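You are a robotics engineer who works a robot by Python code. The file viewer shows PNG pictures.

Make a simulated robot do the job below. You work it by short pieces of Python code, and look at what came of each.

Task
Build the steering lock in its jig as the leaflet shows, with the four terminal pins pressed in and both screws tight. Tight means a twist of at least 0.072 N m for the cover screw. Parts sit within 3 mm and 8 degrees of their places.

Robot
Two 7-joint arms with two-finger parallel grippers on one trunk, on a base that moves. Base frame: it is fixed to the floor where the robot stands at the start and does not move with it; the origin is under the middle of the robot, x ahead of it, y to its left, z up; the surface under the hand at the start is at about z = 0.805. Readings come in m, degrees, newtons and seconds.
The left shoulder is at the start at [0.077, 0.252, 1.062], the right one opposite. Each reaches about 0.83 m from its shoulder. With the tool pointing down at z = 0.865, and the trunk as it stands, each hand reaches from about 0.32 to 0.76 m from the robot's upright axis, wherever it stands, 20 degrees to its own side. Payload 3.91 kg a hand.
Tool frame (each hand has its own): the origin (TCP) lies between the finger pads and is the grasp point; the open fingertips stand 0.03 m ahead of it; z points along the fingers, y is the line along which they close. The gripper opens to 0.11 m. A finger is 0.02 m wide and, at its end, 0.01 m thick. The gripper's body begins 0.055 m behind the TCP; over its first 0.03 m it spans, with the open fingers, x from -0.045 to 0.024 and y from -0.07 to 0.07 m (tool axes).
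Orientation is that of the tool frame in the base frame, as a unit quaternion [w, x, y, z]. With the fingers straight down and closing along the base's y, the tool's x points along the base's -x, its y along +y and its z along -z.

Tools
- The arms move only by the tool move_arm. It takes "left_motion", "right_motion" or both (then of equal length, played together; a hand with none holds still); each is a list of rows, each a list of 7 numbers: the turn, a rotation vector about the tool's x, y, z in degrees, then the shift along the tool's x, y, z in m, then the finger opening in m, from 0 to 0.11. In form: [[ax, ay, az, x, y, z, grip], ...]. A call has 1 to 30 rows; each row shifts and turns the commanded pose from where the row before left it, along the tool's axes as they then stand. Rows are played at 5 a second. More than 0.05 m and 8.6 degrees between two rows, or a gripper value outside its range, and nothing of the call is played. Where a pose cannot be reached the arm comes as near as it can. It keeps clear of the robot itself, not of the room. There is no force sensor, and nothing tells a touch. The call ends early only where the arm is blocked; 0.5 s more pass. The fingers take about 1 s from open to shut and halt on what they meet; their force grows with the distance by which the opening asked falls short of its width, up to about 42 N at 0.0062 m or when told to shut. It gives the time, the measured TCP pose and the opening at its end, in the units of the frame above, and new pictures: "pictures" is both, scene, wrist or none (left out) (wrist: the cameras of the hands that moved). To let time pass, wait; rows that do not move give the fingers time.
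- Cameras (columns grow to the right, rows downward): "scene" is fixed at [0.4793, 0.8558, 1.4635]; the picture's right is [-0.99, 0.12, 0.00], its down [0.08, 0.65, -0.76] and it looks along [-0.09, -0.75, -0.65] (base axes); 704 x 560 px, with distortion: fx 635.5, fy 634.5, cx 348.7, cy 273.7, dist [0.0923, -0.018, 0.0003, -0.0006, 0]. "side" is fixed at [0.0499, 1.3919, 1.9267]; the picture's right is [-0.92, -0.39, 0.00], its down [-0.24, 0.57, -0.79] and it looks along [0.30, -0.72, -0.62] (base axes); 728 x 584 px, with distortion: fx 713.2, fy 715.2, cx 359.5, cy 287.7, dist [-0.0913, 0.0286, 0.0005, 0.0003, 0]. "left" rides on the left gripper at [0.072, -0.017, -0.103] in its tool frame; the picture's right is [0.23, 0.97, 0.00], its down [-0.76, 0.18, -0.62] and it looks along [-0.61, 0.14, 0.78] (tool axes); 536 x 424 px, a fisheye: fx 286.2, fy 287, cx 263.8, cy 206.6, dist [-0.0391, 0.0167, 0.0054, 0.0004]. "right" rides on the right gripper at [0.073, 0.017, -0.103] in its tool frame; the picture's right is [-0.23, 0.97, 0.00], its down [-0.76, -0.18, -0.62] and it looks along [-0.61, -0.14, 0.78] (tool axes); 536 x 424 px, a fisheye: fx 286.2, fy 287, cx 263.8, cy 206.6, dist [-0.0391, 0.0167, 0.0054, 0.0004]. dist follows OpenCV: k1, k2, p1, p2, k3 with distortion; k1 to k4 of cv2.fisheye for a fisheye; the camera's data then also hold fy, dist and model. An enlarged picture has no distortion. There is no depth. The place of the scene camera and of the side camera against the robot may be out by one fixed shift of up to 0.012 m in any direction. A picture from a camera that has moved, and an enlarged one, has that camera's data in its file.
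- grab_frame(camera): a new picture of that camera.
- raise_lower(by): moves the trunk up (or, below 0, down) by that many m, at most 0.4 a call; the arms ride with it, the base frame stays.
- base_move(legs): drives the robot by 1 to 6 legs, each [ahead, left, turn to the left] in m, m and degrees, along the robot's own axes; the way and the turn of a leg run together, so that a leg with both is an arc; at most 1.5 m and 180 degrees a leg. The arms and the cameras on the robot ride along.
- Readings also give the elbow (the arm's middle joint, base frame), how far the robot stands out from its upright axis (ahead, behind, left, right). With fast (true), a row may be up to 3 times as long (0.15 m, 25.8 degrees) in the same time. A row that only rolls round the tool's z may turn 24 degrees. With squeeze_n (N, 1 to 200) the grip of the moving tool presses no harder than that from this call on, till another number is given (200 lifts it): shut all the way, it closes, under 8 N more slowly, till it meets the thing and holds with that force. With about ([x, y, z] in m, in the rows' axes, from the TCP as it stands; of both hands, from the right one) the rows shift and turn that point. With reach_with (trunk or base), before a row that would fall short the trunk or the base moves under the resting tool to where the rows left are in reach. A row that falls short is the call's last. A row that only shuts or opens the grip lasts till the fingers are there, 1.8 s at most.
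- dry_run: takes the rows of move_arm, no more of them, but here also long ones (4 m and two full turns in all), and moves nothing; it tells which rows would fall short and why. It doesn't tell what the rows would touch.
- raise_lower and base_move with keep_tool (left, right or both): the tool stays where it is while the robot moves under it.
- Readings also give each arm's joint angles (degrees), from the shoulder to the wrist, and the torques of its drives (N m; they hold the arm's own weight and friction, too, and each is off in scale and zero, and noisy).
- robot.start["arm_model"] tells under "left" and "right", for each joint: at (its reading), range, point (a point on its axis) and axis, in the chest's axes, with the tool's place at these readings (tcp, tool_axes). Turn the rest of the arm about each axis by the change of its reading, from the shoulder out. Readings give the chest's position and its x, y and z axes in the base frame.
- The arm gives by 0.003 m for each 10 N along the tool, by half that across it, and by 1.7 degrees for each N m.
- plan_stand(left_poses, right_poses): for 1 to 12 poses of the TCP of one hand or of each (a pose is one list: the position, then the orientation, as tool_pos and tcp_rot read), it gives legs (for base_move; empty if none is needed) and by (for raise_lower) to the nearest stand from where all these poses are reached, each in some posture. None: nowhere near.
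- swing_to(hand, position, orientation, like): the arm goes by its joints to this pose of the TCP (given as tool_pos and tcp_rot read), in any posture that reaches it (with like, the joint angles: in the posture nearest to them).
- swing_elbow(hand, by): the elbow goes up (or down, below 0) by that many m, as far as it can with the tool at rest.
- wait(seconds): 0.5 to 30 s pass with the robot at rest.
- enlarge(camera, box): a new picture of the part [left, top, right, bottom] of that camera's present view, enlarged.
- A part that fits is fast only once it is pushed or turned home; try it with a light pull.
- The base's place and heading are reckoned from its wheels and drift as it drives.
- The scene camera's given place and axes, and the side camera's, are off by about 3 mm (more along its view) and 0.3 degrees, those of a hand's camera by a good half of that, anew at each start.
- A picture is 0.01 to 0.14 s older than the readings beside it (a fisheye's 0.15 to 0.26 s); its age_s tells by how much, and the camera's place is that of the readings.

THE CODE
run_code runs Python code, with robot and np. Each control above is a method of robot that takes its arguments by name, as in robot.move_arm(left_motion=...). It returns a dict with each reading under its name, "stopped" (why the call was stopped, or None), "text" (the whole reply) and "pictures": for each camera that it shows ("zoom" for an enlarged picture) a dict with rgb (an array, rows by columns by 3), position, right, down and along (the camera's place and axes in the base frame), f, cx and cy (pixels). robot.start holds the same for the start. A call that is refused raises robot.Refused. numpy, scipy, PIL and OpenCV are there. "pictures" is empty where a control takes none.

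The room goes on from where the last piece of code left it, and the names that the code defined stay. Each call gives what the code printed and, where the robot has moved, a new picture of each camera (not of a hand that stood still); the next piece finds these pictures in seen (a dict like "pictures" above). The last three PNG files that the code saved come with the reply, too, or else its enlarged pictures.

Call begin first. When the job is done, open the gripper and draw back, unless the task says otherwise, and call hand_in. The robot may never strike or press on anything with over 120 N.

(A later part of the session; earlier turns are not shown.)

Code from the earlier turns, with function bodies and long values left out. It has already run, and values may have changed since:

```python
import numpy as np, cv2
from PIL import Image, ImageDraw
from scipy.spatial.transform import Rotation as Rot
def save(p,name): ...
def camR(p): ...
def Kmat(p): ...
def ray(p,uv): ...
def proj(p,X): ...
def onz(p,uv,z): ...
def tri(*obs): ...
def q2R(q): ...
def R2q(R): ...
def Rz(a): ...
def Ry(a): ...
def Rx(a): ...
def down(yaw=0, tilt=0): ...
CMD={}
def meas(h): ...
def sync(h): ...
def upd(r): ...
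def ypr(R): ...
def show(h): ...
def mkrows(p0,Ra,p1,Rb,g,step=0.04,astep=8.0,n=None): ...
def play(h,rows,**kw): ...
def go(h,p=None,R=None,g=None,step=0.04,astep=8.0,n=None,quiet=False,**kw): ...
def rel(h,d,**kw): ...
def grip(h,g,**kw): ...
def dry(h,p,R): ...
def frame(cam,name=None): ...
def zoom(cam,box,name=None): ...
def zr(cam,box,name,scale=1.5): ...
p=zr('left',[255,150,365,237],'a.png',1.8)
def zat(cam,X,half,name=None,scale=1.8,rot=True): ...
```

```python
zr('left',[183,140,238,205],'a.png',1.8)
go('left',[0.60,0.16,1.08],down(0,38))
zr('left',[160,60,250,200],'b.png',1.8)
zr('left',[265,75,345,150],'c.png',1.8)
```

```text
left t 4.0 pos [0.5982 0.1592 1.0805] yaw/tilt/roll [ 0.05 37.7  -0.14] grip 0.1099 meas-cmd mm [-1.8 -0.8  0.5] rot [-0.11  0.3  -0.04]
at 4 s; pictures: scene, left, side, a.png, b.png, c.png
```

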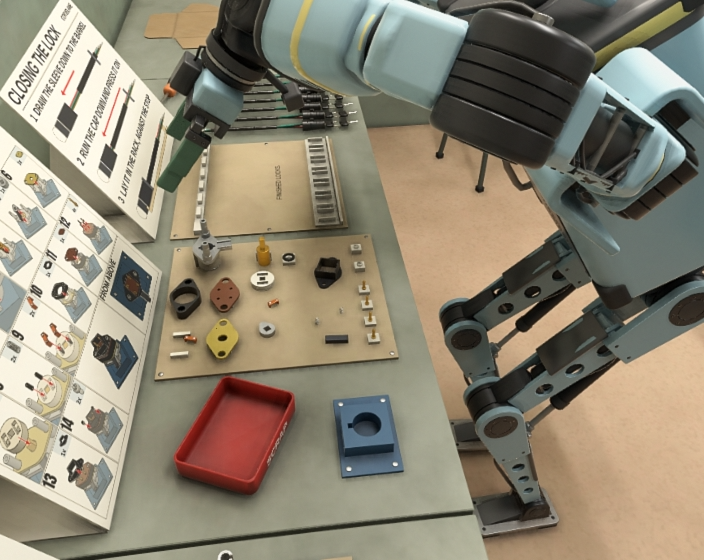

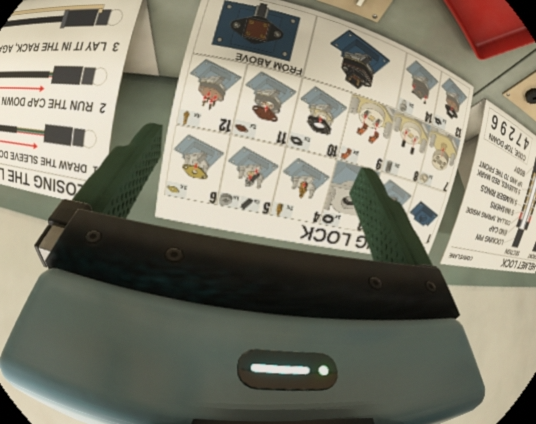

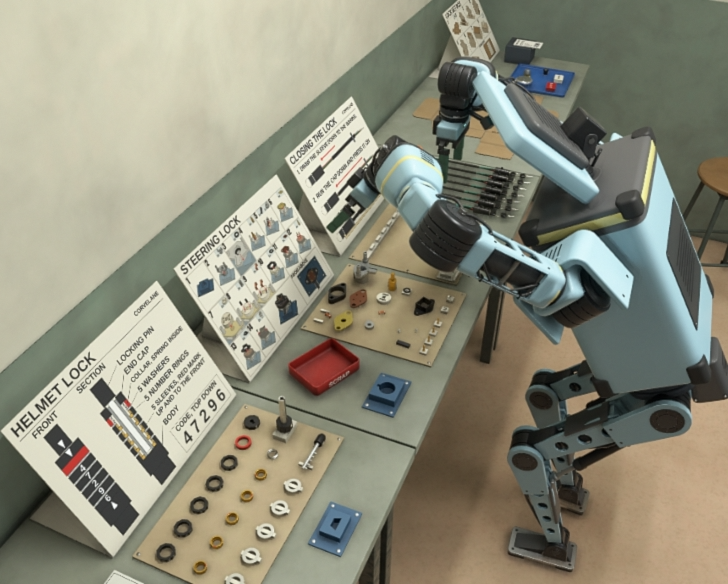

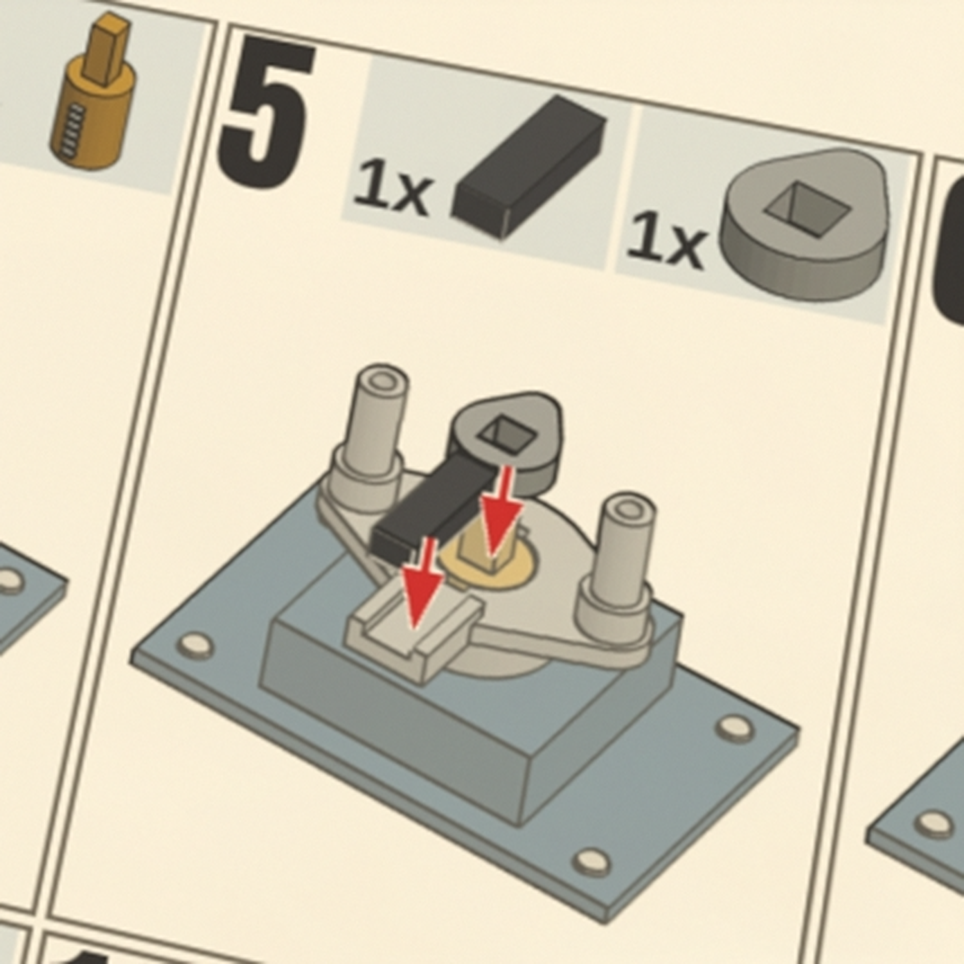

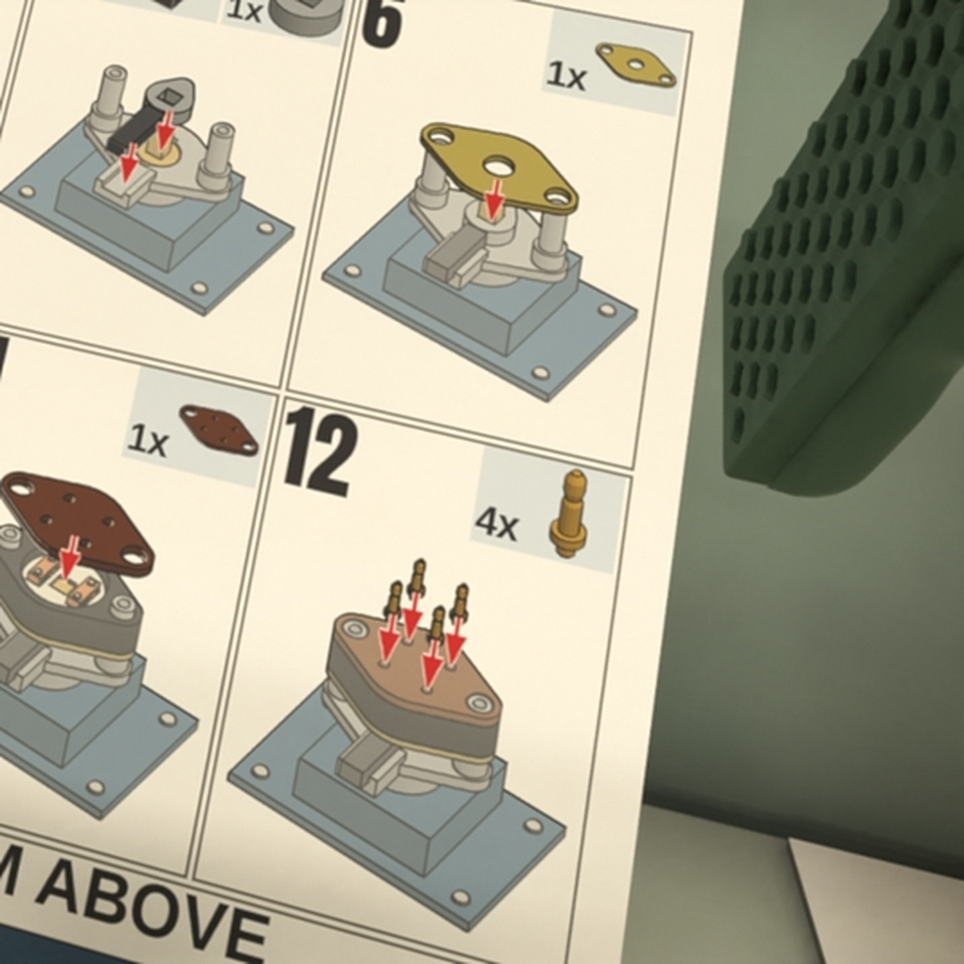

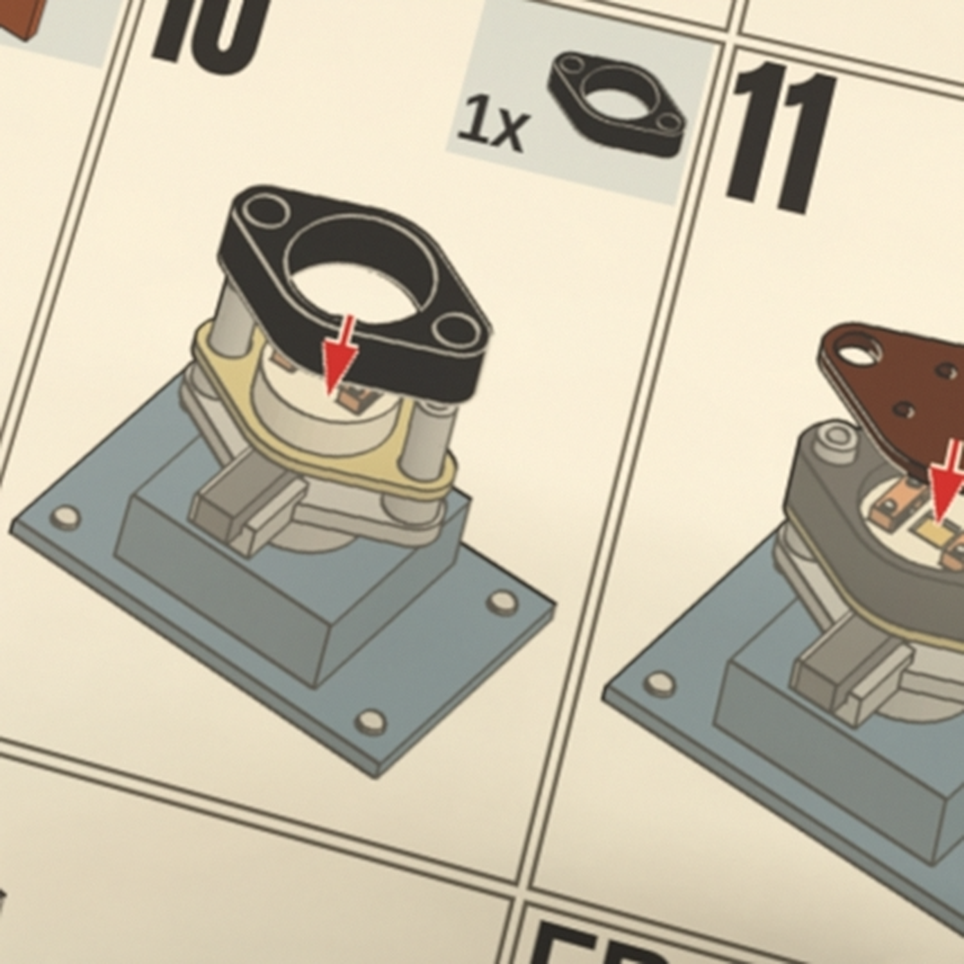

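```python
go('left',[0.48,0.30,1.04],down(0,0))
r=go('left',[0.41,0.41,0.92],down(0,0)); print(r['text'])
p=zat('left',[0.40,0.41,0.83],90,'a.png',rot=False)
print({k:v for k,v in p.items() if k!='rgb'})
zat('scene',[0.40,0.41,0.83],58,'b.png',scale=1.3,rot=False);
```

```text
left t 5.4 pos [0.4782 0.2995 1.04  ] yaw/tilt/roll [-0.11  0.   -0.11] grip 0.1099 meas-cmd mm [-1.8 -0.5  0. ] rot [-0.11  0.   -0.11]
left t 6.8 pos [0.4086 0.4119 0.9215] yaw/tilt/roll [-0.11 -0.    0.  ] grip 0.1099 meas-cmd mm [-1.4  1.9  1.5] rot [ 0.    0.   -0.11]
t: 6.8
left_tool_pos: [0.4086, 0.4119, 0.9215]
left_tcp_rot: [0.0, 0.001, 1.0, 0.0]
left_grip_width: 0.1099
left_joint angles: [-15.4, 99.4, 53.2, 120.1, 98.1, -91.1, 37.4]
left_joint torques: [9.83, 9.57, 7.85, -1.58, 0.02, -0.13, -0.11]
left_elbow: [0.1472, 0.5765, 1.1006]
right_tool_pos: [0.4288, -0.0481, 1.138]
right_tcp_rot: [0.0, 0.001, 1.0, 0.0]
right_grip_width: 0.11
right_joint angles: [142.7, 16.2, -67.9, 92.5, -67.0, 115.3, -94.5]
right_joint torques: [17.0, 0.95, 6.42, -2.49, -0.1, 0.04, 0.15]
right_elbow: [0.3797, -0.3183, 1.1884]
left joints allow a turn about the tool's z of: [210.0, -130.0]
trunk travel left (down, up): [-0.325, 0.189]
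robot x, y, heading: [0.0029, -0.0026, -0.0]
stands out: [0.48, 0.312, 0.648, 0.389]
chest position: [0.0605, -0.0011, 1.0709]
chest axes: [[0.845, -0.0001, -0.5348], [0.0001, 1.0, 0.0], [0.5348, 0.0, 0.845]]
{'position': array([0.3361, 0.3959, 1.0239]), 'right': array([-0.2252,  0.9743, -0.0025]), 'down': array([0.7618, 0.1777, 0.623 ]), 'along': array([ 0.6074,  0.1384, -0.7823]), 'f': 672.7, 'cx': 267.2, 'cy': 558.2, 'age_s': 0.22}
at 7 s; pictures: scene, left, side, a.png, b.png
```

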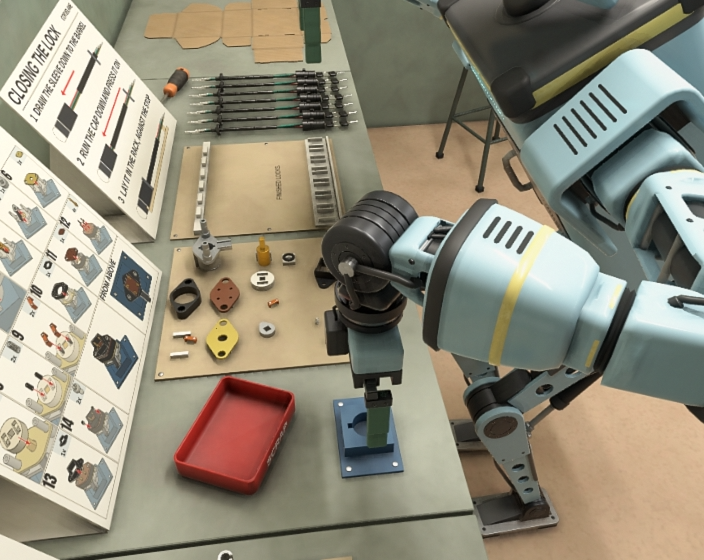

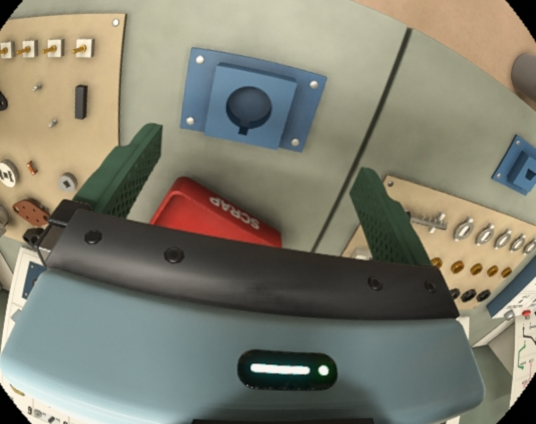

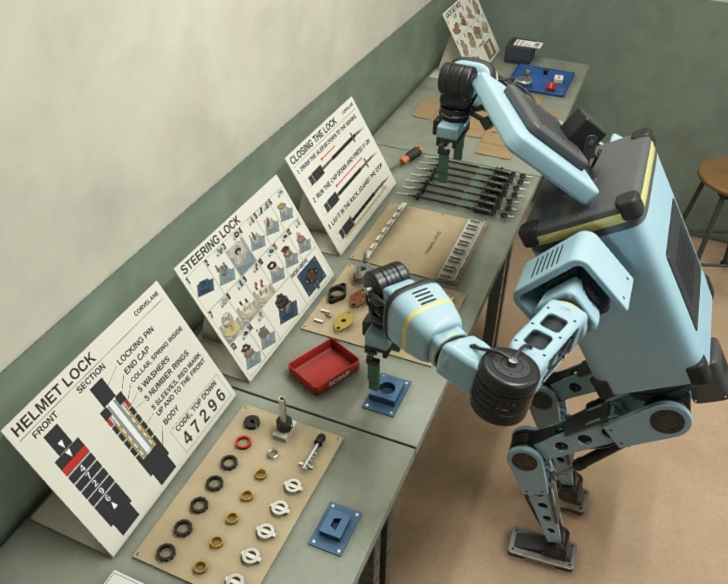

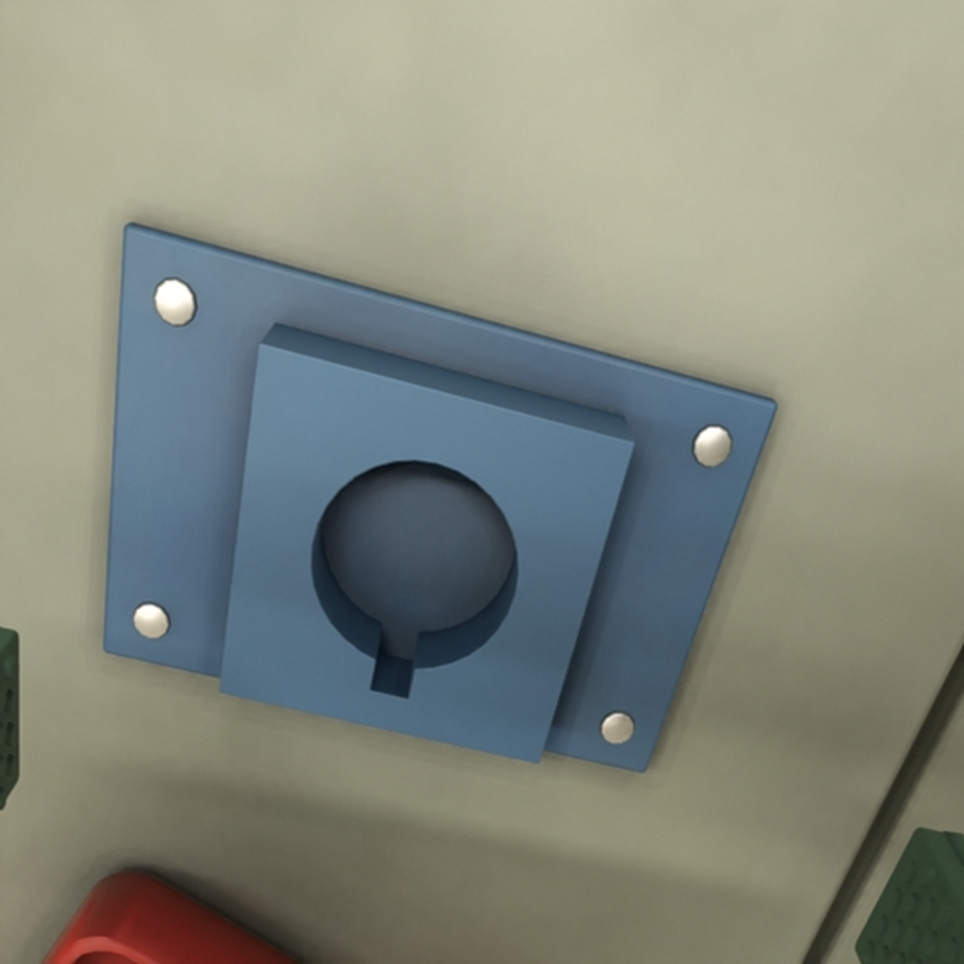

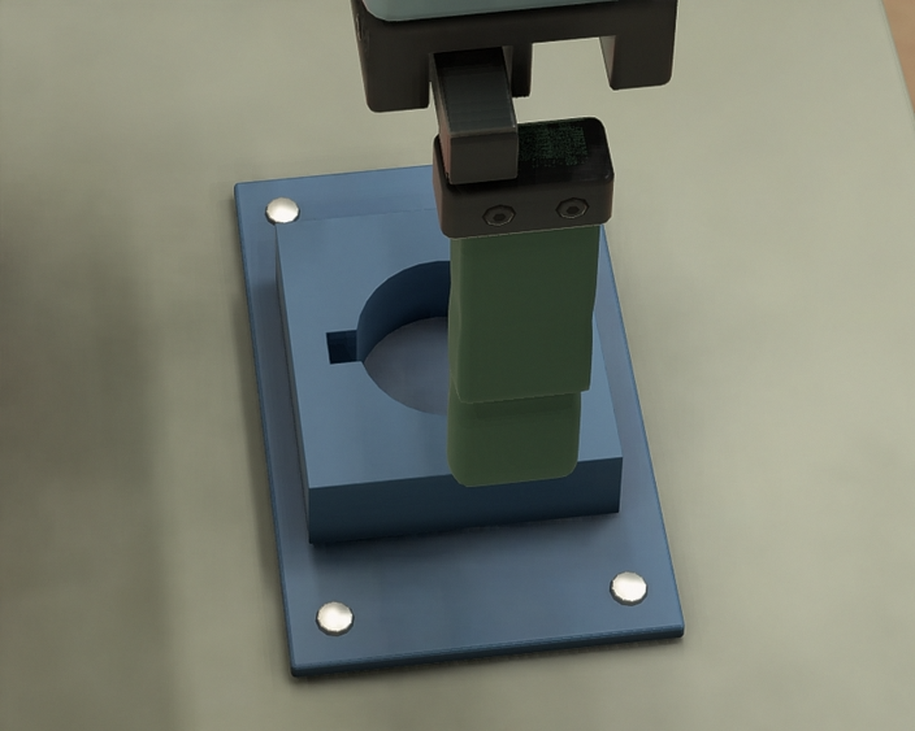

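```python
lib3 = r'''
from scipy.optimize import least_squares
from scipy.ndimage import map_coordinates, gaussian_filter
MOUNT={'left':(np.array([0.072,-0.017,-0.103]),None),'right':(np.array([0.073,0.017,-0.103]),None)}
FISH=dict(f=286.2,fy=287.0,cx=263.8,cy=206.6,dist=np.array([-0.0391,0.0167,0.0054,0.0004]),model='fisheye')
def nomcam(h):
    s=1 if h=='left' else -1
    a=np.array([-0.6066,0.1405*s,0.7825]); a/=np.linalg.norm(a)
    r=np.array([0.2256*s,0.9742,0]); r-=a*(a@r); r/=np.linalg.norm(r)
    return np.array([r,np.cross(a,r),a]).T
def setpose(p,pos,Rc):
    q=dict(p); q['position']=np.array(pos); q['right'],q['down'],q['along']=Rc[:,0],Rc[:,1],Rc[:,2]; return q
def orth(R):
    u,_,v=np.linalg.svd(R); return u@v
def snap(cam,X,half):
    # enlarged picture round the point X, tagged with the hand's poses
    if cam in('left','right'):
        c,R=CMD[cam]; b=setpose(FISH,c+R@MOUNT[cam][0],R@nomcam(cam)); W,H=536,424
    else:
        b=robot.start['pictures'][cam]; H,W=b['rgb'].shape[:2]
    uv=proj(b,X); hy=half if cam in('left','right') else half*0.8
    box=[max(0,uv[0]-half),max(0,uv[1]-hy),min(W,uv[0]+half),min(H,uv[1]+hy)]
    p=dict(zoom(cam,box)); p['cam']=cam
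    p['cmd']={h:(CMD[h][0].copy(),CMD[h][1].copy()) for h in CMD}; p['meas']={h:meas(h) for h in CMD}
    p['raw']=(np.array(p['position']),orth(camR(p)))
    return p
def circ(c,r,n=48,a0=0,a1=360,R=None):
    a=np.radians(a0+(a1-a0)*(np.arange(n)+.5)/n)
    P=np.c_[np.cos(a),np.sin(a),0*a]*r; T=np.c_[-np.sin(a),np.cos(a),0*a]
    if R is not None: P=P@R.T; T=T@R.T
    return np.c_[P+c,T]
def seg(a,b,n=12,m=0.08):
    a=np.array(a,float);b=np.array(b,float); t=np.linspace(m,1-m,n)[:,None]
    return np.c_[a+(b-a)*t,np.tile((b-a)/np.linalg.norm(b-a),(n,1))]
def poly(pts,n=12,closed=True,m=0.08):
    k=len(pts); return np.vstack([seg(pts[i],pts[(i+1)%k],n,m) for i in range(k if closed else k-1)])
def xf(M,R,t): return np.c_[M[:,:3]@R.T+t,M[:,3:]@R.T]
def pj(p,X):
    c=(X-p['position'])@camR(p); return c[:,:2]/c[:,2:]*p['f']+[p['cx'],p['cy']]
def search(p,M,w,thr=3.0):
    if '_g' not in p: p['_g']=gaussian_filter(np.sqrt(p['rgb'].astype(float)*255),(0.7,0.7,0))
    uv=pj(p,M[:,:3]); t=pj(p,M[:,:3]+M[:,3:]*1e-4)-uv; t/=np.linalg.norm(t,axis=1)[:,None]+1e-12
    nr=np.c_[-t[:,1],t[:,0]]; s=np.arange(-w-1,w+1.01,0.5); H,W=p['rgb'].shape[:2]
    prof=0
    for k in(-2,-1,0,1,2):
        Q=uv[:,None,:]+nr[:,None,:]*s[None,:,None]+t[:,None,:]*k*0.8
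        prof=prof+np.stack([map_coordinates(p['_g'][...,c],[Q[...,1],Q[...,0]],order=1,mode='nearest') for c in range(3)],-1)/5
    g=np.linalg.norm(prof[:,2:]-prof[:,:-2],axis=-1); s2=s[1:-1]
    pk=np.zeros_like(g); pk[:,1:-1]=g[:,1:-1]*(g[:,1:-1]>=g[:,:-2])*(g[:,1:-1]>=g[:,2:])
    i=np.argmax(pk*np.exp(-0.5*(s2/(w*0.9))**2),1); i=np.clip(i,1,len(s2)-2); k=np.arange(len(i))
    a,b,c=g[k,i-1],g[k,i],g[k,i+1]; d=s2[i]+0.5*np.clip(0.5*(a-c)/(a-2*b+c-1e-9),-1,1)
    ok=(pk[k,i]>thr)&(uv[:,0]>3)&(uv[:,0]<W-4)&(uv[:,1]>3)&(uv[:,1]<H-4)
    return uv+nr*d[:,None],nr,ok
def efit(fun,x0,ws=(10,6,3,2),prior=None,thr=3.0,verbose=False):
    # fun(x) -> list of (picture, model points)
    x=np.array(x0,float); x0=x.copy()
    for w in ws:
        ob=[search(p,M,w,thr) for p,M in fun(x)]
        def res(x,pr=True):
            r=[(((pj(p,M[:,:3])-q)*nr).sum(1))[ok] for (p,M),(q,nr,ok) in zip(fun(x),ob)]
            if prior is not None and pr: r.append((x-x0)/np.array(prior)*0.3)
            return np.concatenate(r)
        s=least_squares(res,x,loss='cauchy',f_scale=max(0.5,w/5),x_scale='jac'); x=s.x
    r=res(x,False); tot=sum(len(o[2]) for o in ob)
    info='inl %d/%d med %.2f px'%((abs(r)<1).sum(),tot,np.median(abs(r)))
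    if verbose: print(info)
    return x,info
def draw(p,Ms,name=None,scale=2,crop=None,rot=False,gamma=1.0,pts=None):
    a=p['rgb']
    if gamma!=1: a=(255*(a/255.)**gamma).astype(np.uint8)
    im=Image.fromarray(a); x0=y0=0
    if crop is not None: im=im.crop([int(v) for v in crop]); x0,y0=int(crop[0]),int(crop[1])
    im=im.resize((int(im.width*scale),int(im.height*scale)),Image.BICUBIC); d=ImageDraw.Draw(im)
    cols=['red','lime','cyan','magenta','yellow','orange']
    for i,M in enumerate(Ms):
        for u,v in pj(p,np.atleast_2d(M)[:,:3]):
            u=(u-x0+.5)*scale-.5;v=(v-y0+.5)*scale-.5; d.ellipse([u-1,v-1,u+1,v+1],fill=cols[i%6])
    if rot: im=im.rotate(180)
    if name: im.save(name)
    return im
def tile(ims,name,cols=2):
    w=max(i.width for i in ims);h=max(i.height for i in ims); rows=(len(ims)+cols-1)//cols
    o=Image.new('RGB',(w*cols,h*rows))
    for k,i in enumerate(ims): o.paste(i,(w*(k%cols),h*(k//cols)))
    o.save(name)
'''
open('lib3.py','w').write(lib3); exec(lib3)
J=np.array([0.40,0.41,0.83])
CAL=[]
poses=[([0.41,0.41,0.92],0,0),([0.41,0.41,0.89],0,0),([0.37,0.41,0.90],0,0),([0.41,0.38,0.90],0,0),([0.40,0.41,0.90],45,0),([0.40,0.41,0.90],90,0),([0.40,0.41,0.90],135,0),([0.40,0.41,0.90],180,0),([0.40,0.41,0.90],90,0),([0.40,0.41,0.90],0,0),([0.40,0.41,0.90],-45,0),([0.40,0.41,0.90],-90,0),([0.40,0.41,0.90],0,0)]
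print(robot.dry_run(left_motion=[[0,0,-180,0,0,0,0.11]])['text'])
print(robot.dry_run(left_motion=[[0,0,90,0,0,0,0.11]])['text'])
print(robot.dry_run(left_motion=[[0,0,-90,0,0,0,0.11]])['text'])
```

```text
left hand would fall short: row 1 (row 1: joint 2, 7 at its end (1 is at the shoulder); short by 0.002 m and 19.0 degrees; another posture of the arm reaches the last pose; with reach_with the robot looks for a place from which the rows are in reach)
every row is in reach
every row is in reach
at 7 s; pictures: scene, side
```

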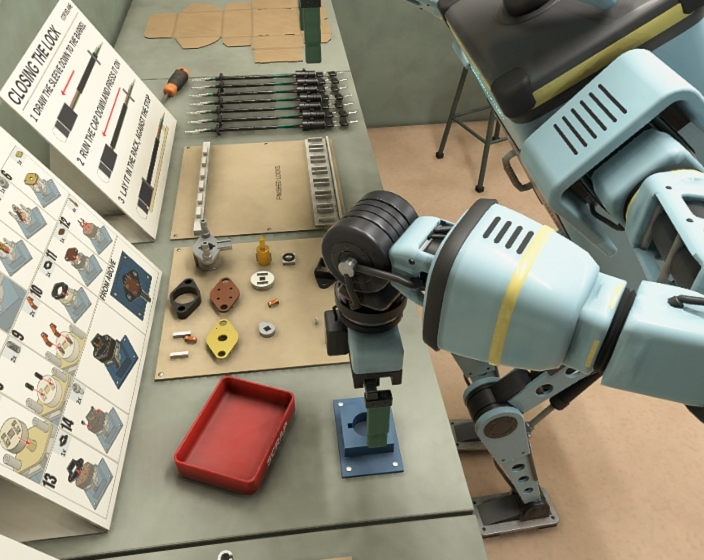

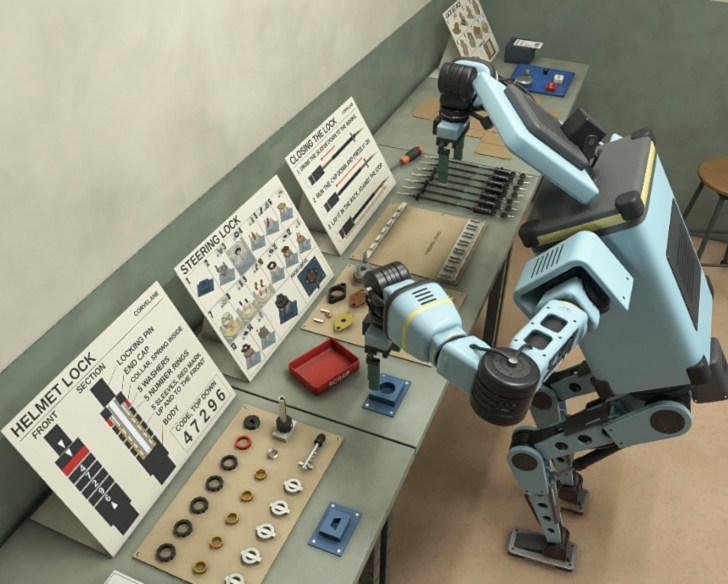

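```python
poses=[([0.41,0.41,0.92],0,0),([0.41,0.41,0.90],0,0),([0.37,0.41,0.90],0,0),([0.41,0.39,0.90],0,0),([0.40,0.41,0.90],45,0),([0.40,0.41,0.90],90,0),([0.40,0.41,0.90],0,0),([0.40,0.41,0.90],-45,0),([0.40,0.41,0.90],-90,0),([0.40,0.41,0.90],-135,0),([0.40,0.41,0.90],-179,0),([0.40,0.41,0.90],-90,0),([0.40,0.41,0.90],0,0),([0.42,0.41,0.92],0,20),([0.42,0.41,0.92],0,-15),([0.40,0.41,0.90],0,0)]
for P,yw,tl in poses:
    r=go('left',P,down(yw,tl))
    if r['stopped']: break
    robot.wait(seconds=0.5)
    CAL.append(snap('left',J,80))
tile([draw(p,[],scale=0.6) for p in CAL],'a.png',4)
for p in CAL:
    c,R=p['cmd']['left']; print(R.T@(p['raw'][0]-c)*1000, np.degrees(Rot.from_matrix(nomcam('left').T@R.T@p['raw'][1]).as_rotvec()))
```

```text
left t 7.1 pos [0.4086 0.412  0.9214] yaw/tilt/roll [-0.11 -0.11 -0.  ] grip 0.1099 meas-cmd mm [-1.4  2.   1.4] rot [ 0.    0.11 -0.11]
left t 8.2 pos [0.4101 0.4123 0.9   ] yaw/tilt/roll [ 0.   -0.   -0.11] grip 0.1099 meas-cmd mm [0.1 2.3 0. ] rot [-0.11  0.    0.  ]
left t 9.4 pos [0.3706 0.4109 0.9018] yaw/tilt/roll [ 0. -0.  0.] grip 0.1099 meas-cmd mm [0.6 0.9 1.8] rot [0. 0. 0.]
left t 10.7 pos [0.4102 0.3911 0.9002] yaw/tilt/roll [-0.11 -0.23 -0.  ] grip 0.1099 meas-cmd mm [0.2 1.1 0.2] rot [ 0.    0.23 -0.11]
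left t 12.8 pos [0.4006 0.4104 0.8996] yaw/tilt/roll [45.28 -0.04 -0.11] grip 0.1099 meas-cmd mm [ 0.6  0.4 -0.4] rot [-0.11 -0.04  0.28]
left t 14.8 pos [0.398  0.4101 0.9011] yaw/tilt/roll [90.32 -0.    0.  ] grip 0.1099 meas-cmd mm [-2.   0.1  1.1] rot [0.   0.   0.32]
left t 18.1 pos [0.401  0.4114 0.9007] yaw/tilt/roll [-0.11 -0.    0.  ] grip 0.1099 meas-cmd mm [1.  1.4 0.7] rot [ 0.    0.   -0.11]
left t 20.1 pos [0.4008 0.4112 0.9008] yaw/tilt/roll [-45.28   0.09  -0.21] grip 0.1099 meas-cmd mm [0.8 1.2 0.8] rot [-0.21  0.09 -0.28]
left t 22.2 pos [0.3999 0.4099 0.9008] yaw/tilt/roll [-90.16   0.16  -0.16] grip 0.1099 meas-cmd mm [-0.1 -0.1  0.8] rot [-0.16  0.16 -0.16]
STOPPED: stopped in row 3 (right hand): the arm was blocked (arm near the robot's body); the commanded pose is now the measured one
t: 23.5
left_tool_pos: [0.3994, 0.4105, 0.9022]
left_tcp_rot: [0.0, 0.745, 0.667, -0.002]
left_grip_width: 0.1099
left_joint angles: [-8.5, 98.7, 43.6, 122.6, 96.9, -88.3, -58.0]
left_joint torques: [9.19, 10.88, 7.74, -1.53, 0.07, -0.04, -0.11]
left_elbow: [0.1389, 0.5776, 1.0963]
right_tool_pos: [0.4289, -0.0481, 1.1379]
right_tcp_rot: [0.0, 0.001, 1.0, 0.0]
right_grip_width: 0.11
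right_joint angles: [143.3, 16.0, -67.7, 92.1, -66.8, 115.6, -94.5]
right_joint torques: [16.6, 1.45, 6.6, -2.43, -0.07, -0.02, 0.13]
right_elbow: [0.3796, -0.3173, 1.1833]
left joints allow a turn about the tool's z of: [110.0, -230.0]
trunk travel left (down, up): [-0.32, 0.194]
robot x, y, heading: [0.0029, -0.0026, -0.0]
stands out: [0.48, 0.312, 0.65, 0.389]
chest position: [0.0609, 0.0001, 1.0682]
chest axes: [[0.843, 0.0, -0.5379], [0.0, 1.0, 0.0], [0.5379, 0.0, 0.843]]
stopped in row 3 (right hand): the arm was blocked (arm near the robot's body); the commanded pose is now the measured one
left t 23.5 pos [0.3994 0.4105 0.9022] yaw/tilt/roll [-96.32   0.17  -0.15] grip 0.1099 meas-cmd mm [-0.6  0.5  2.2] rot [-0.09  0.22 38.68]
[  72.2  -13.7 -104.6] [-0.015  -0.0458 -0.0453]
[  72.6  -14.9 -104.4] [ 0.0235 -0.0318 -0.0171]
[  72.9  -16.2 -105.3] [ 0.0877  0.0896 -0.1415]
[  71.8  -16.4 -105. ] [ 0.0719  0.0576 -0.041 ]
[  71.842   -15.5563 -104.8   ] [-0.0092  0.0138 -0.2196]
[  72.3  -16.  -103.6] [-0.0564  0.1534 -0.2377]
[  73.6  -15.4 -104.5] [-0.1567  0.0738 -0.1693]
[  74.2462  -15.4149 -103.6   ] [-0.1389  0.0445 -0.0095]
[  73.6  -16.2 -104.2] [-0.0831  0.0015 -0.1894]
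at 24 s; pictures: scene, left, side, a.png
```

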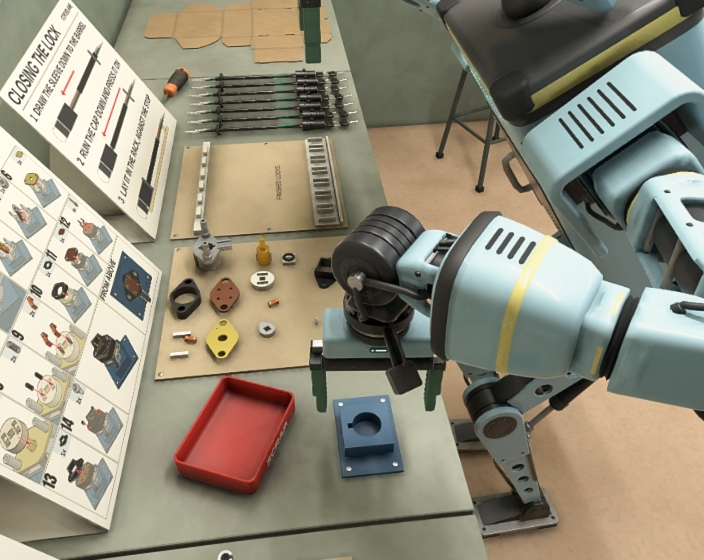

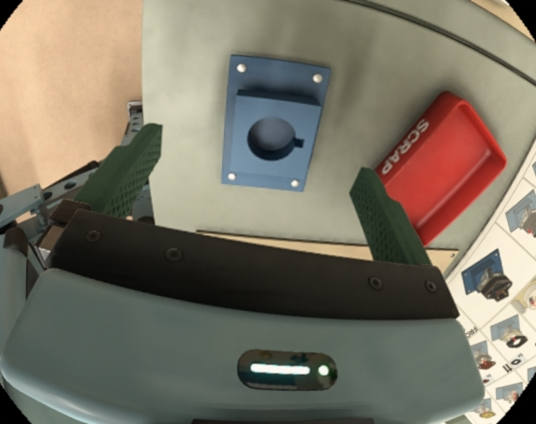

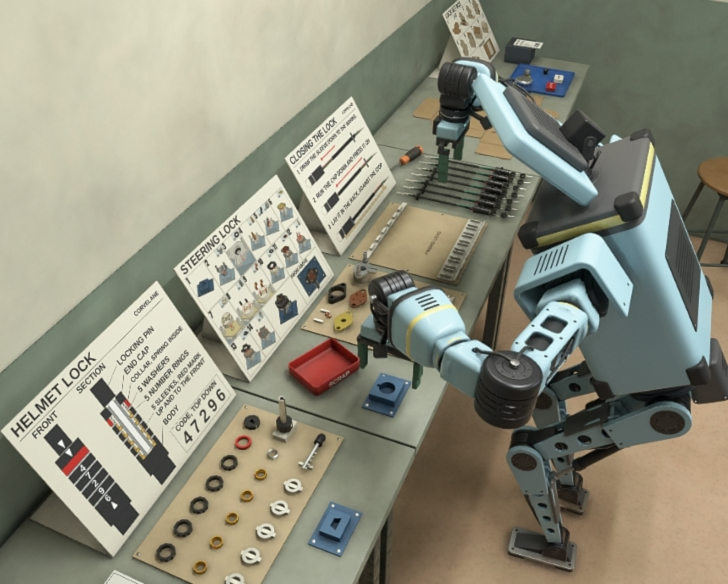

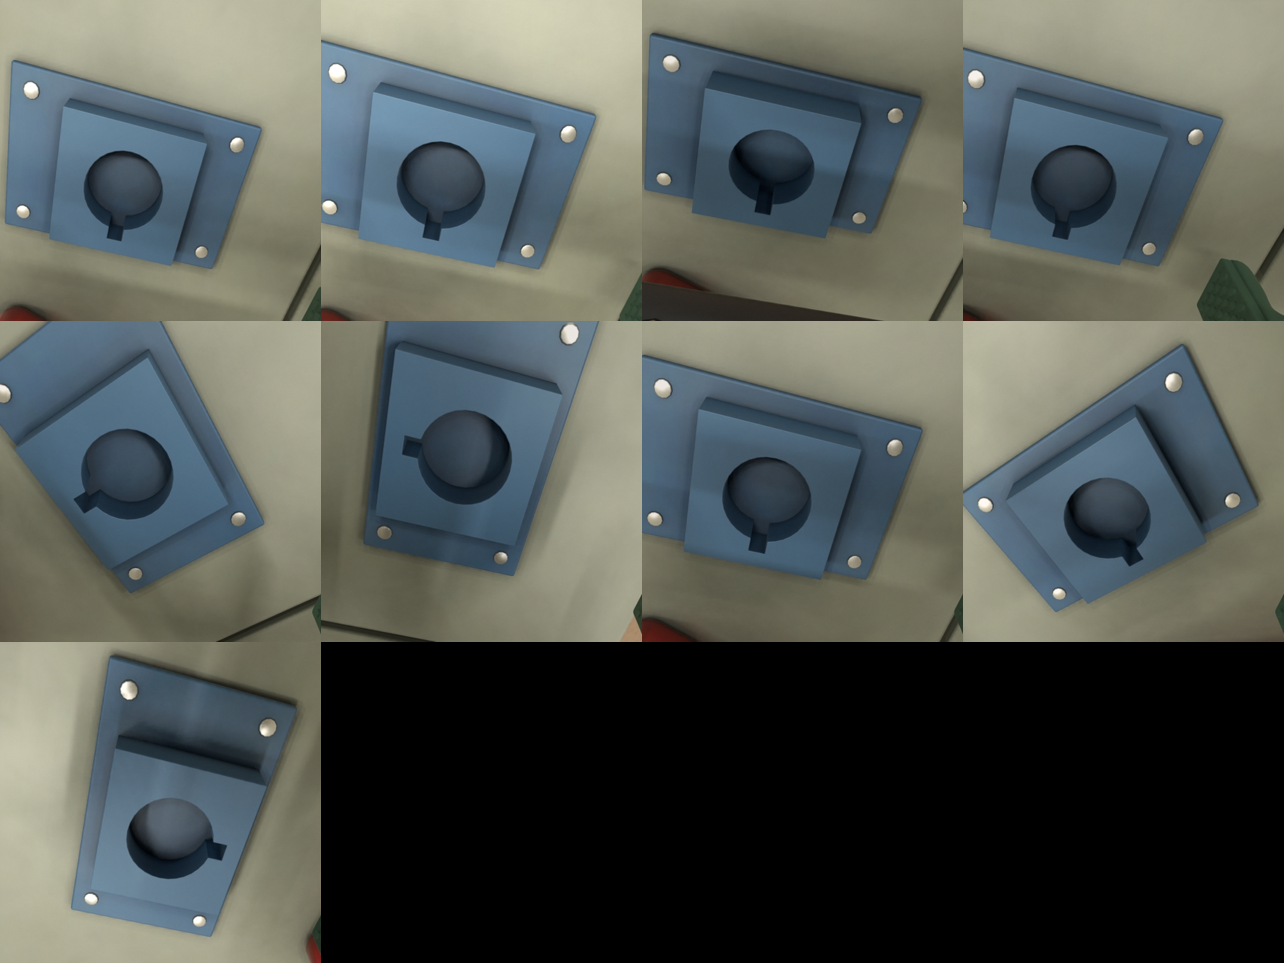

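```python
sync('left'); sync('right')
dry('right',[0.45,-0.2,1.05],down(0))
r=go('right',[0.45,-0.2,1.05],down(0)); print(r['text'])
```

```text
every row is in reach
right t 25.1 pos [ 0.4501 -0.1988  1.0496] yaw/tilt/roll [ 0. -0.  0.] grip 0.11 meas-cmd mm [ 0.1  1.2 -0.4] rot [0. 0. 0.]
t: 25.1
left_tool_pos: [0.3993, 0.4108, 0.902]
left_tcp_rot: [0.0, 0.745, 0.667, 0.0]
left_grip_width: 0.1099
left_joint angles: [-8.8, 98.8, 43.4, 122.6, 96.7, -88.0, -58.0]
left_joint torques: [9.34, 10.88, 7.74, -1.59, 0.07, -0.04, -0.16]
left_elbow: [0.1389, 0.5765, 1.0985]
right_tool_pos: [0.4501, -0.1988, 1.0496]
right_tcp_rot: [0.0, 0.0, 1.0, 0.0]
right_grip_width: 0.11
right_joint angles: [143.0, 44.7, -83.5, 109.9, -68.5, 104.2, -111.2]
right_joint torques: [15.86, -1.69, 6.96, -2.6, -0.06, 0.09, 0.18]
right_elbow: [0.3157, -0.4654, 1.1528]
right joints allow a turn about the tool's z of: [290.0, -60.0]
trunk travel left (down, up): [-0.32, 0.194]
robot x, y, heading: [0.0029, -0.0025, -0.0]
stands out: [0.498, 0.312, 0.65, 0.532]
chest position: [0.0606, 0.0015, 1.0701]
chest axes: [[0.8439, -0.0001, -0.5364], [0.0, 1.0, -0.0003], [0.5364, 0.0003, 0.8439]]
at 25 s; pictures: scene, right, side
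```

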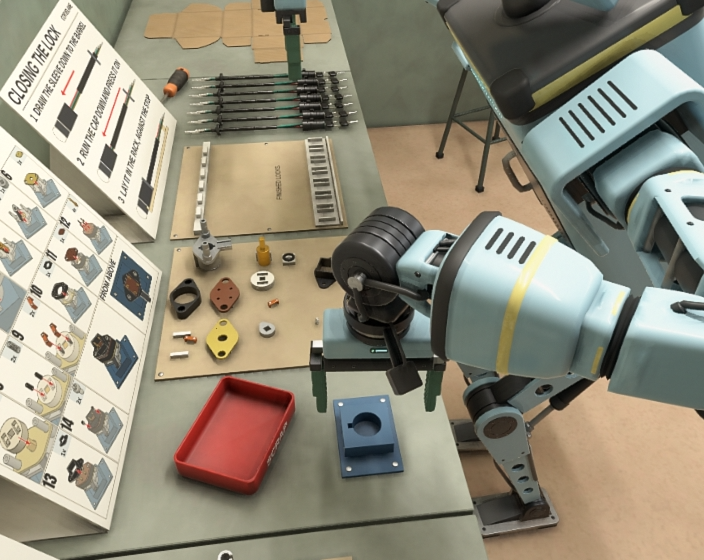

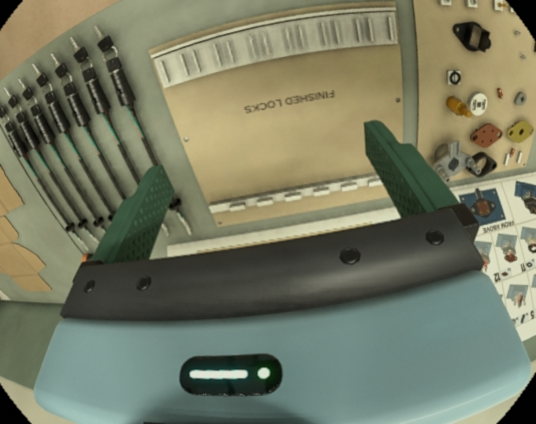

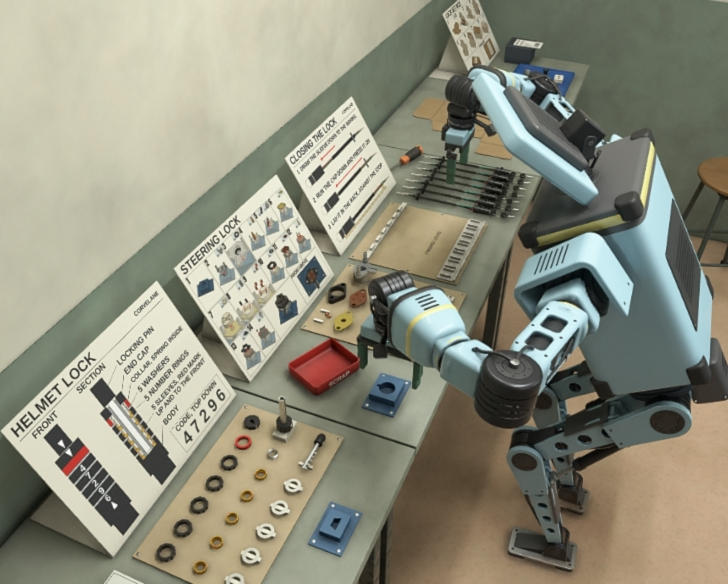

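```python
for P,yw,tl in poses[9:]:
    r=go('left',P,down(yw,tl))
    if r['stopped']: break
    robot.wait(seconds=0.5)
    CAL.append(snap('left',[0.40,0.405,0.825],85))
a=CAL[0];b=CAL[8];c=CAL[5]
s=1/0.6
T=lambda u,v,k:((u-321*(k%4))*s,(v-321*(k//4))*s)
print(tri((a,T(116,233,0)),(b,T(218,852,8)),(c,T(411,447,5))))
print(tri((a,T(31,90,0)),(b,T(91,899,8))))
print(tri((a,T(237,145,0)),(b,T(129,690,8))))
print(tri((a,T(202,252,0)),(b,T(267,728,8))))
print(tri((a,T(23,212,0)),(b,T(199,921,8))))
print(tri((a,T(206,143,0)),(b,T(116,749,8))))
print(tri((a,T(174,265,0)),(b,T(266,785,8))))
print(tri((a,T(64,108,0)),(c,T(395,349,5))))
print(onz(a,[T(64,108,0),T(206,143,0),T(174,265,0),T(50,239,0),T(85,187,0),T(162,192,0)],0.828))
```

```text
left t 26.5 pos [0.3994 0.409  0.8996] yaw/tilt/roll [-135.33    0.11   -0.04] grip 0.1099 meas-cmd mm [-0.6 -1.  -0.4] rot [-0.04  0.11 -0.33]
left t 28.6 pos [0.3991 0.4092 0.8993] yaw/tilt/roll [-179.2     0.11   -0.12] grip 0.1099 meas-cmd mm [-0.9 -0.8 -0.7] rot [ 0.11  0.12 -0.2 ]
left t 31.9 pos [0.3998 0.4076 0.8984] yaw/tilt/roll [-90.    -0.08   0.08] grip 0.1099 meas-cmd mm [-0.2 -2.4 -1.6] rot [ 0.08 -0.08 -0.  ]
left t 35.1 pos [0.3997 0.4077 0.8987] yaw/tilt/roll [0.11 0.11 0.23] grip 0.1099 meas-cmd mm [-0.3 -2.3 -1.3] rot [ 0.23 -0.11  0.11]
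left t 36.5 pos [0.4205 0.4101 0.9194] yaw/tilt/roll [-0.12 20.28  0.02] grip 0.1099 meas-cmd mm [ 0.5  0.1 -0.6] rot [ 0.02 -0.28 -0.11]
left t 38.5 pos [0.4203 0.4101 0.9195] yaw/tilt/roll [  0.02 -14.93   0.12] grip 0.1099 meas-cmd mm [ 0.3  0.1 -0.5] rot [ 0.11 -0.07 -0.01]
left t 39.8 pos [0.4001 0.4113 0.8972] yaw/tilt/roll [-0.11  0.11  0.11] grip 0.1099 meas-cmd mm [ 0.1  1.3 -2.8] rot [ 0.11 -0.11 -0.11]
(array([0.4276, 0.3996, 0.8223]), array([0.9265, 0.8063, 0.1379]))
(array([0.3809, 0.3541, 0.8045]), array([1.2746, 1.2746]))
(array([0.3818, 0.4454, 0.8049]), array([1.392, 1.392]))
(array([0.4348, 0.4448, 0.8055]), array([1.3478, 1.3478]))
(array([0.4344, 0.3537, 0.8049]), array([1.4475, 1.4475]))
(array([0.3809, 0.429 , 0.8208]), array([1.1404, 1.1404]))
(array([0.4369, 0.4297, 0.8228]), array([1.0693, 1.0693]))
(array([0.4183, 0.3707, 0.7703]), array([25.7916, 25.7916]))
[[0.3806 0.3707 0.828 ]
 [0.3804 0.4273 0.828 ]
 [0.4354 0.4285 0.828 ]
 [0.4355 0.3703 0.828 ]
 [0.4086 0.3826 0.828 ]
 [0.4033 0.4148 0.828 ]]
at 40 s; pictures: scene, left, side, 086_zoom.png, 089_zoom.png, 092_zoom.png
```

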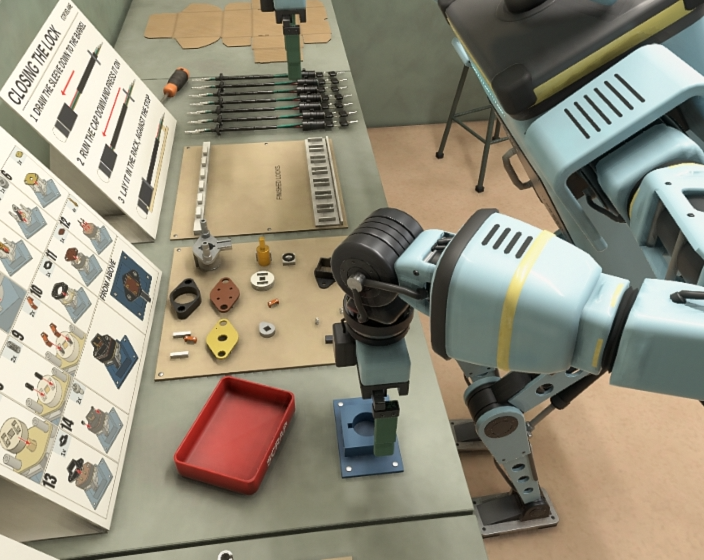

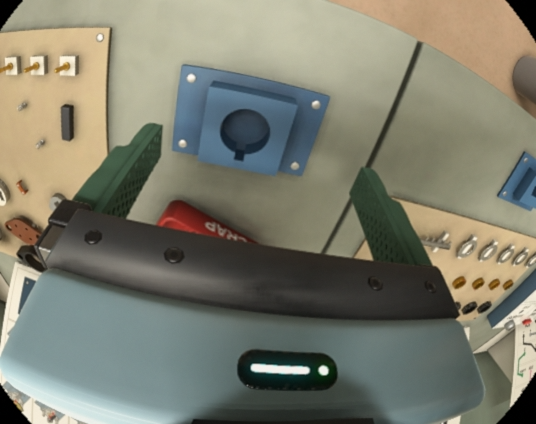

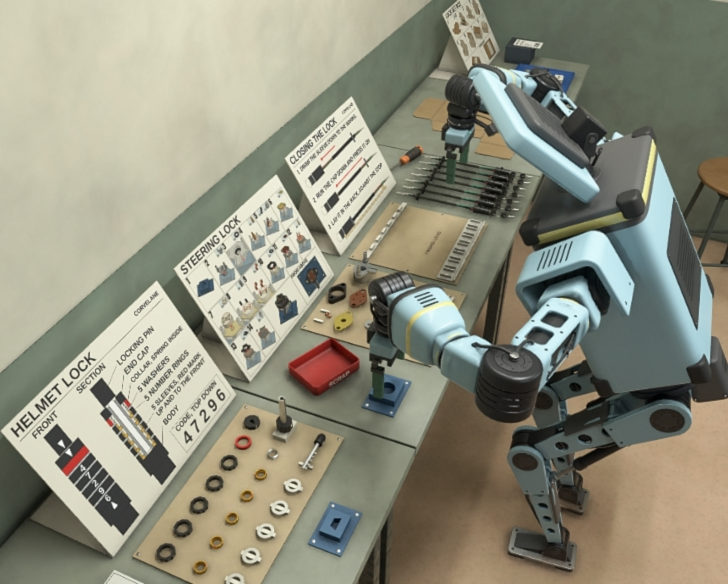

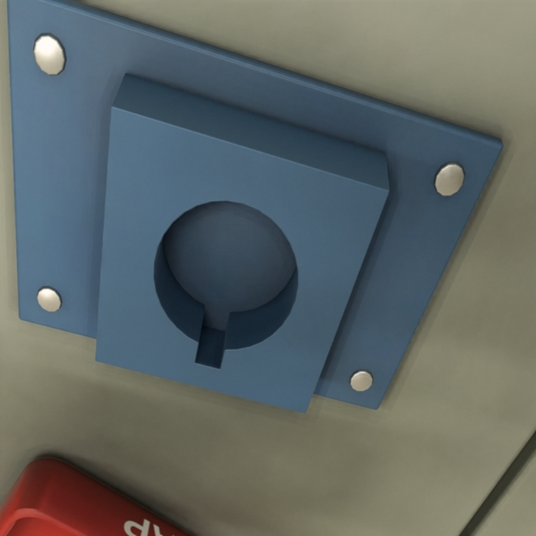

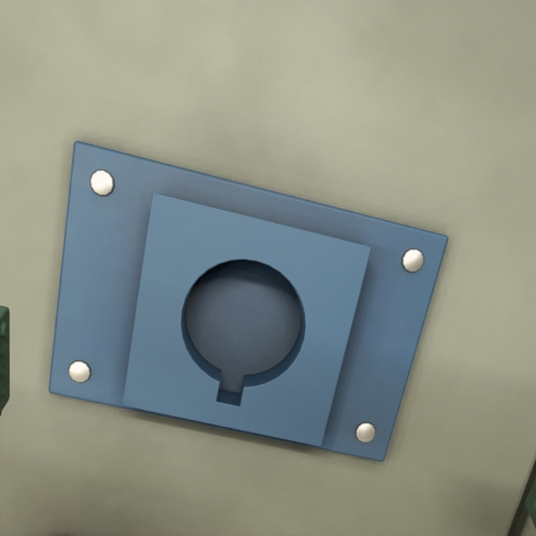

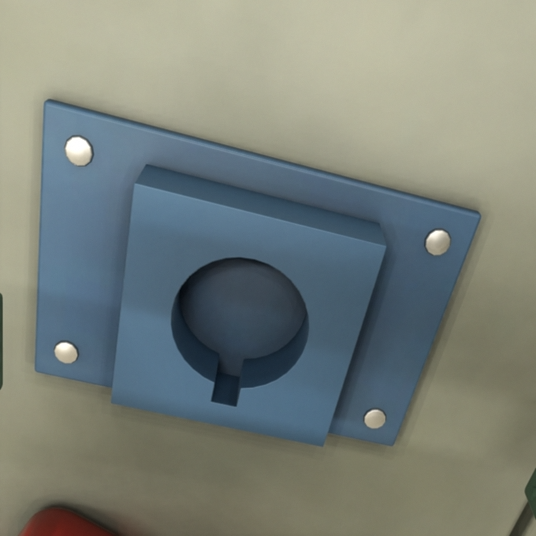

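```python
def jigmodel(d):
    a,b,r,h,rx,ry,rr,nx,nw=d
    M=[poly([(-a,-b,0),(a,-b,0),(a,b,0),(-a,b,0)],14),circ([0,0,0],r,48,18,342),
       poly([(r,-nw,0),(nx,-nw,0),(nx,nw,0),(r,nw,0)],3,False,0.3)]
    for sx in(-1,1):
        for sy in(-1,1): M.append(circ([sx*rx,sy*ry,-h],rr,12))
    return np.vstack(M)
def pert(p,x,X0):
    # shift and turn (about X0) the camera
    R=Rot.from_rotvec(x[3:6]).as_matrix()
    q=setpose(p,X0+R@(p['position']-X0)+x[:3],R@camR(p)); return q
for p in CAL: search(p,circ(J,0.01),2)
J=np.array([0.409,0.3995,0.823])
d0=np.array([0.029,0.030,0.0167,0.018,0.0267,0.0457,0.0033,0.0235,0.0032])
X=[]
for p in CAL:
    M=xf(jigmodel(d0),np.eye(3),J)
    x,info=efit(lambda x:[(pert(p,x,J),M)],np.zeros(6),ws=(16,12,8,5),prior=[.003]*3+[.003]*3); X.append(x)
def fun(x):
    M=xf(jigmodel(x[:9]),np.eye(3),J)
    return [(pert(p,x[9+6*i:15+6*i],J),M) for i,p in enumerate(CAL)]
import time; t0=time.time()
x,info=efit(fun,np.r_[d0,np.concatenate(X)],ws=(6,3,2),prior=[0.005]*9+([.002]*3+[.004]*3)*len(CAL)); print(info,time.time()-t0)
print(x[:9]*1000); print(x[9:].reshape(-1,6)*[1000,1000,1000,57.3,57.3,57.3])
tile([draw(p,[M],scale=0.8) for p,M in fun(x)[:12]],'a.png',4)
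xcal=x
```

```text
inl 1867/2576 med 0.31 px 11.488111972808838
[28.9057 29.746  17.3531 18.8157 27.2083 46.1087  3.1181 21.9764  3.468 ]
[[-1.4685  0.5377  1.2423  0.0225 -0.7373  0.549 ]
 [ 0.0832  0.8823  1.261  -0.0413 -0.6258  0.557 ]
 [ 0.9021  0.7328  1.2041 -0.077  -0.199   0.3798]
 [-0.5192  0.6583  1.6768 -0.54   -0.6135  0.3498]
 [ 0.3182 -0.6731  1.6024 -0.7672 -0.9337  0.2447]
 [ 0.3332 -1.0545  3.2283 -1.0127 -1.5634  0.1012]
 [ 0.969   0.2774  1.5151  0.0145 -0.4798  0.4372]
 [ 0.3609 -0.4688  3.0693  0.6798 -0.4011  0.6029]
 [ 0.8628  0.3037  3.656   1.2643 -0.9468  0.7722]
 [ 2.7569 -0.02    4.1669  1.2324 -0.3563  0.4706]
 [ 3.1983 -1.5039  3.5287  0.4491 -1.3843  0.2241]
 [ 2.9674  0.3689  3.4124  1.2745 -0.9672  0.8946]
 [-0.6617 -0.7779  2.0212 -0.0332 -0.5018  0.4602]
 [-0.2012 -0.2519  1.9579 -0.1191 -0.3729  0.4085]
 [ 1.5581 -1.1085  2.065  -0.1083 -1.9782  0.4418]
 [ 0.7208 -0.4858  1.3096 -0.0809 -0.5876  0.5722]]
at 40 s; pictures: a.png
```

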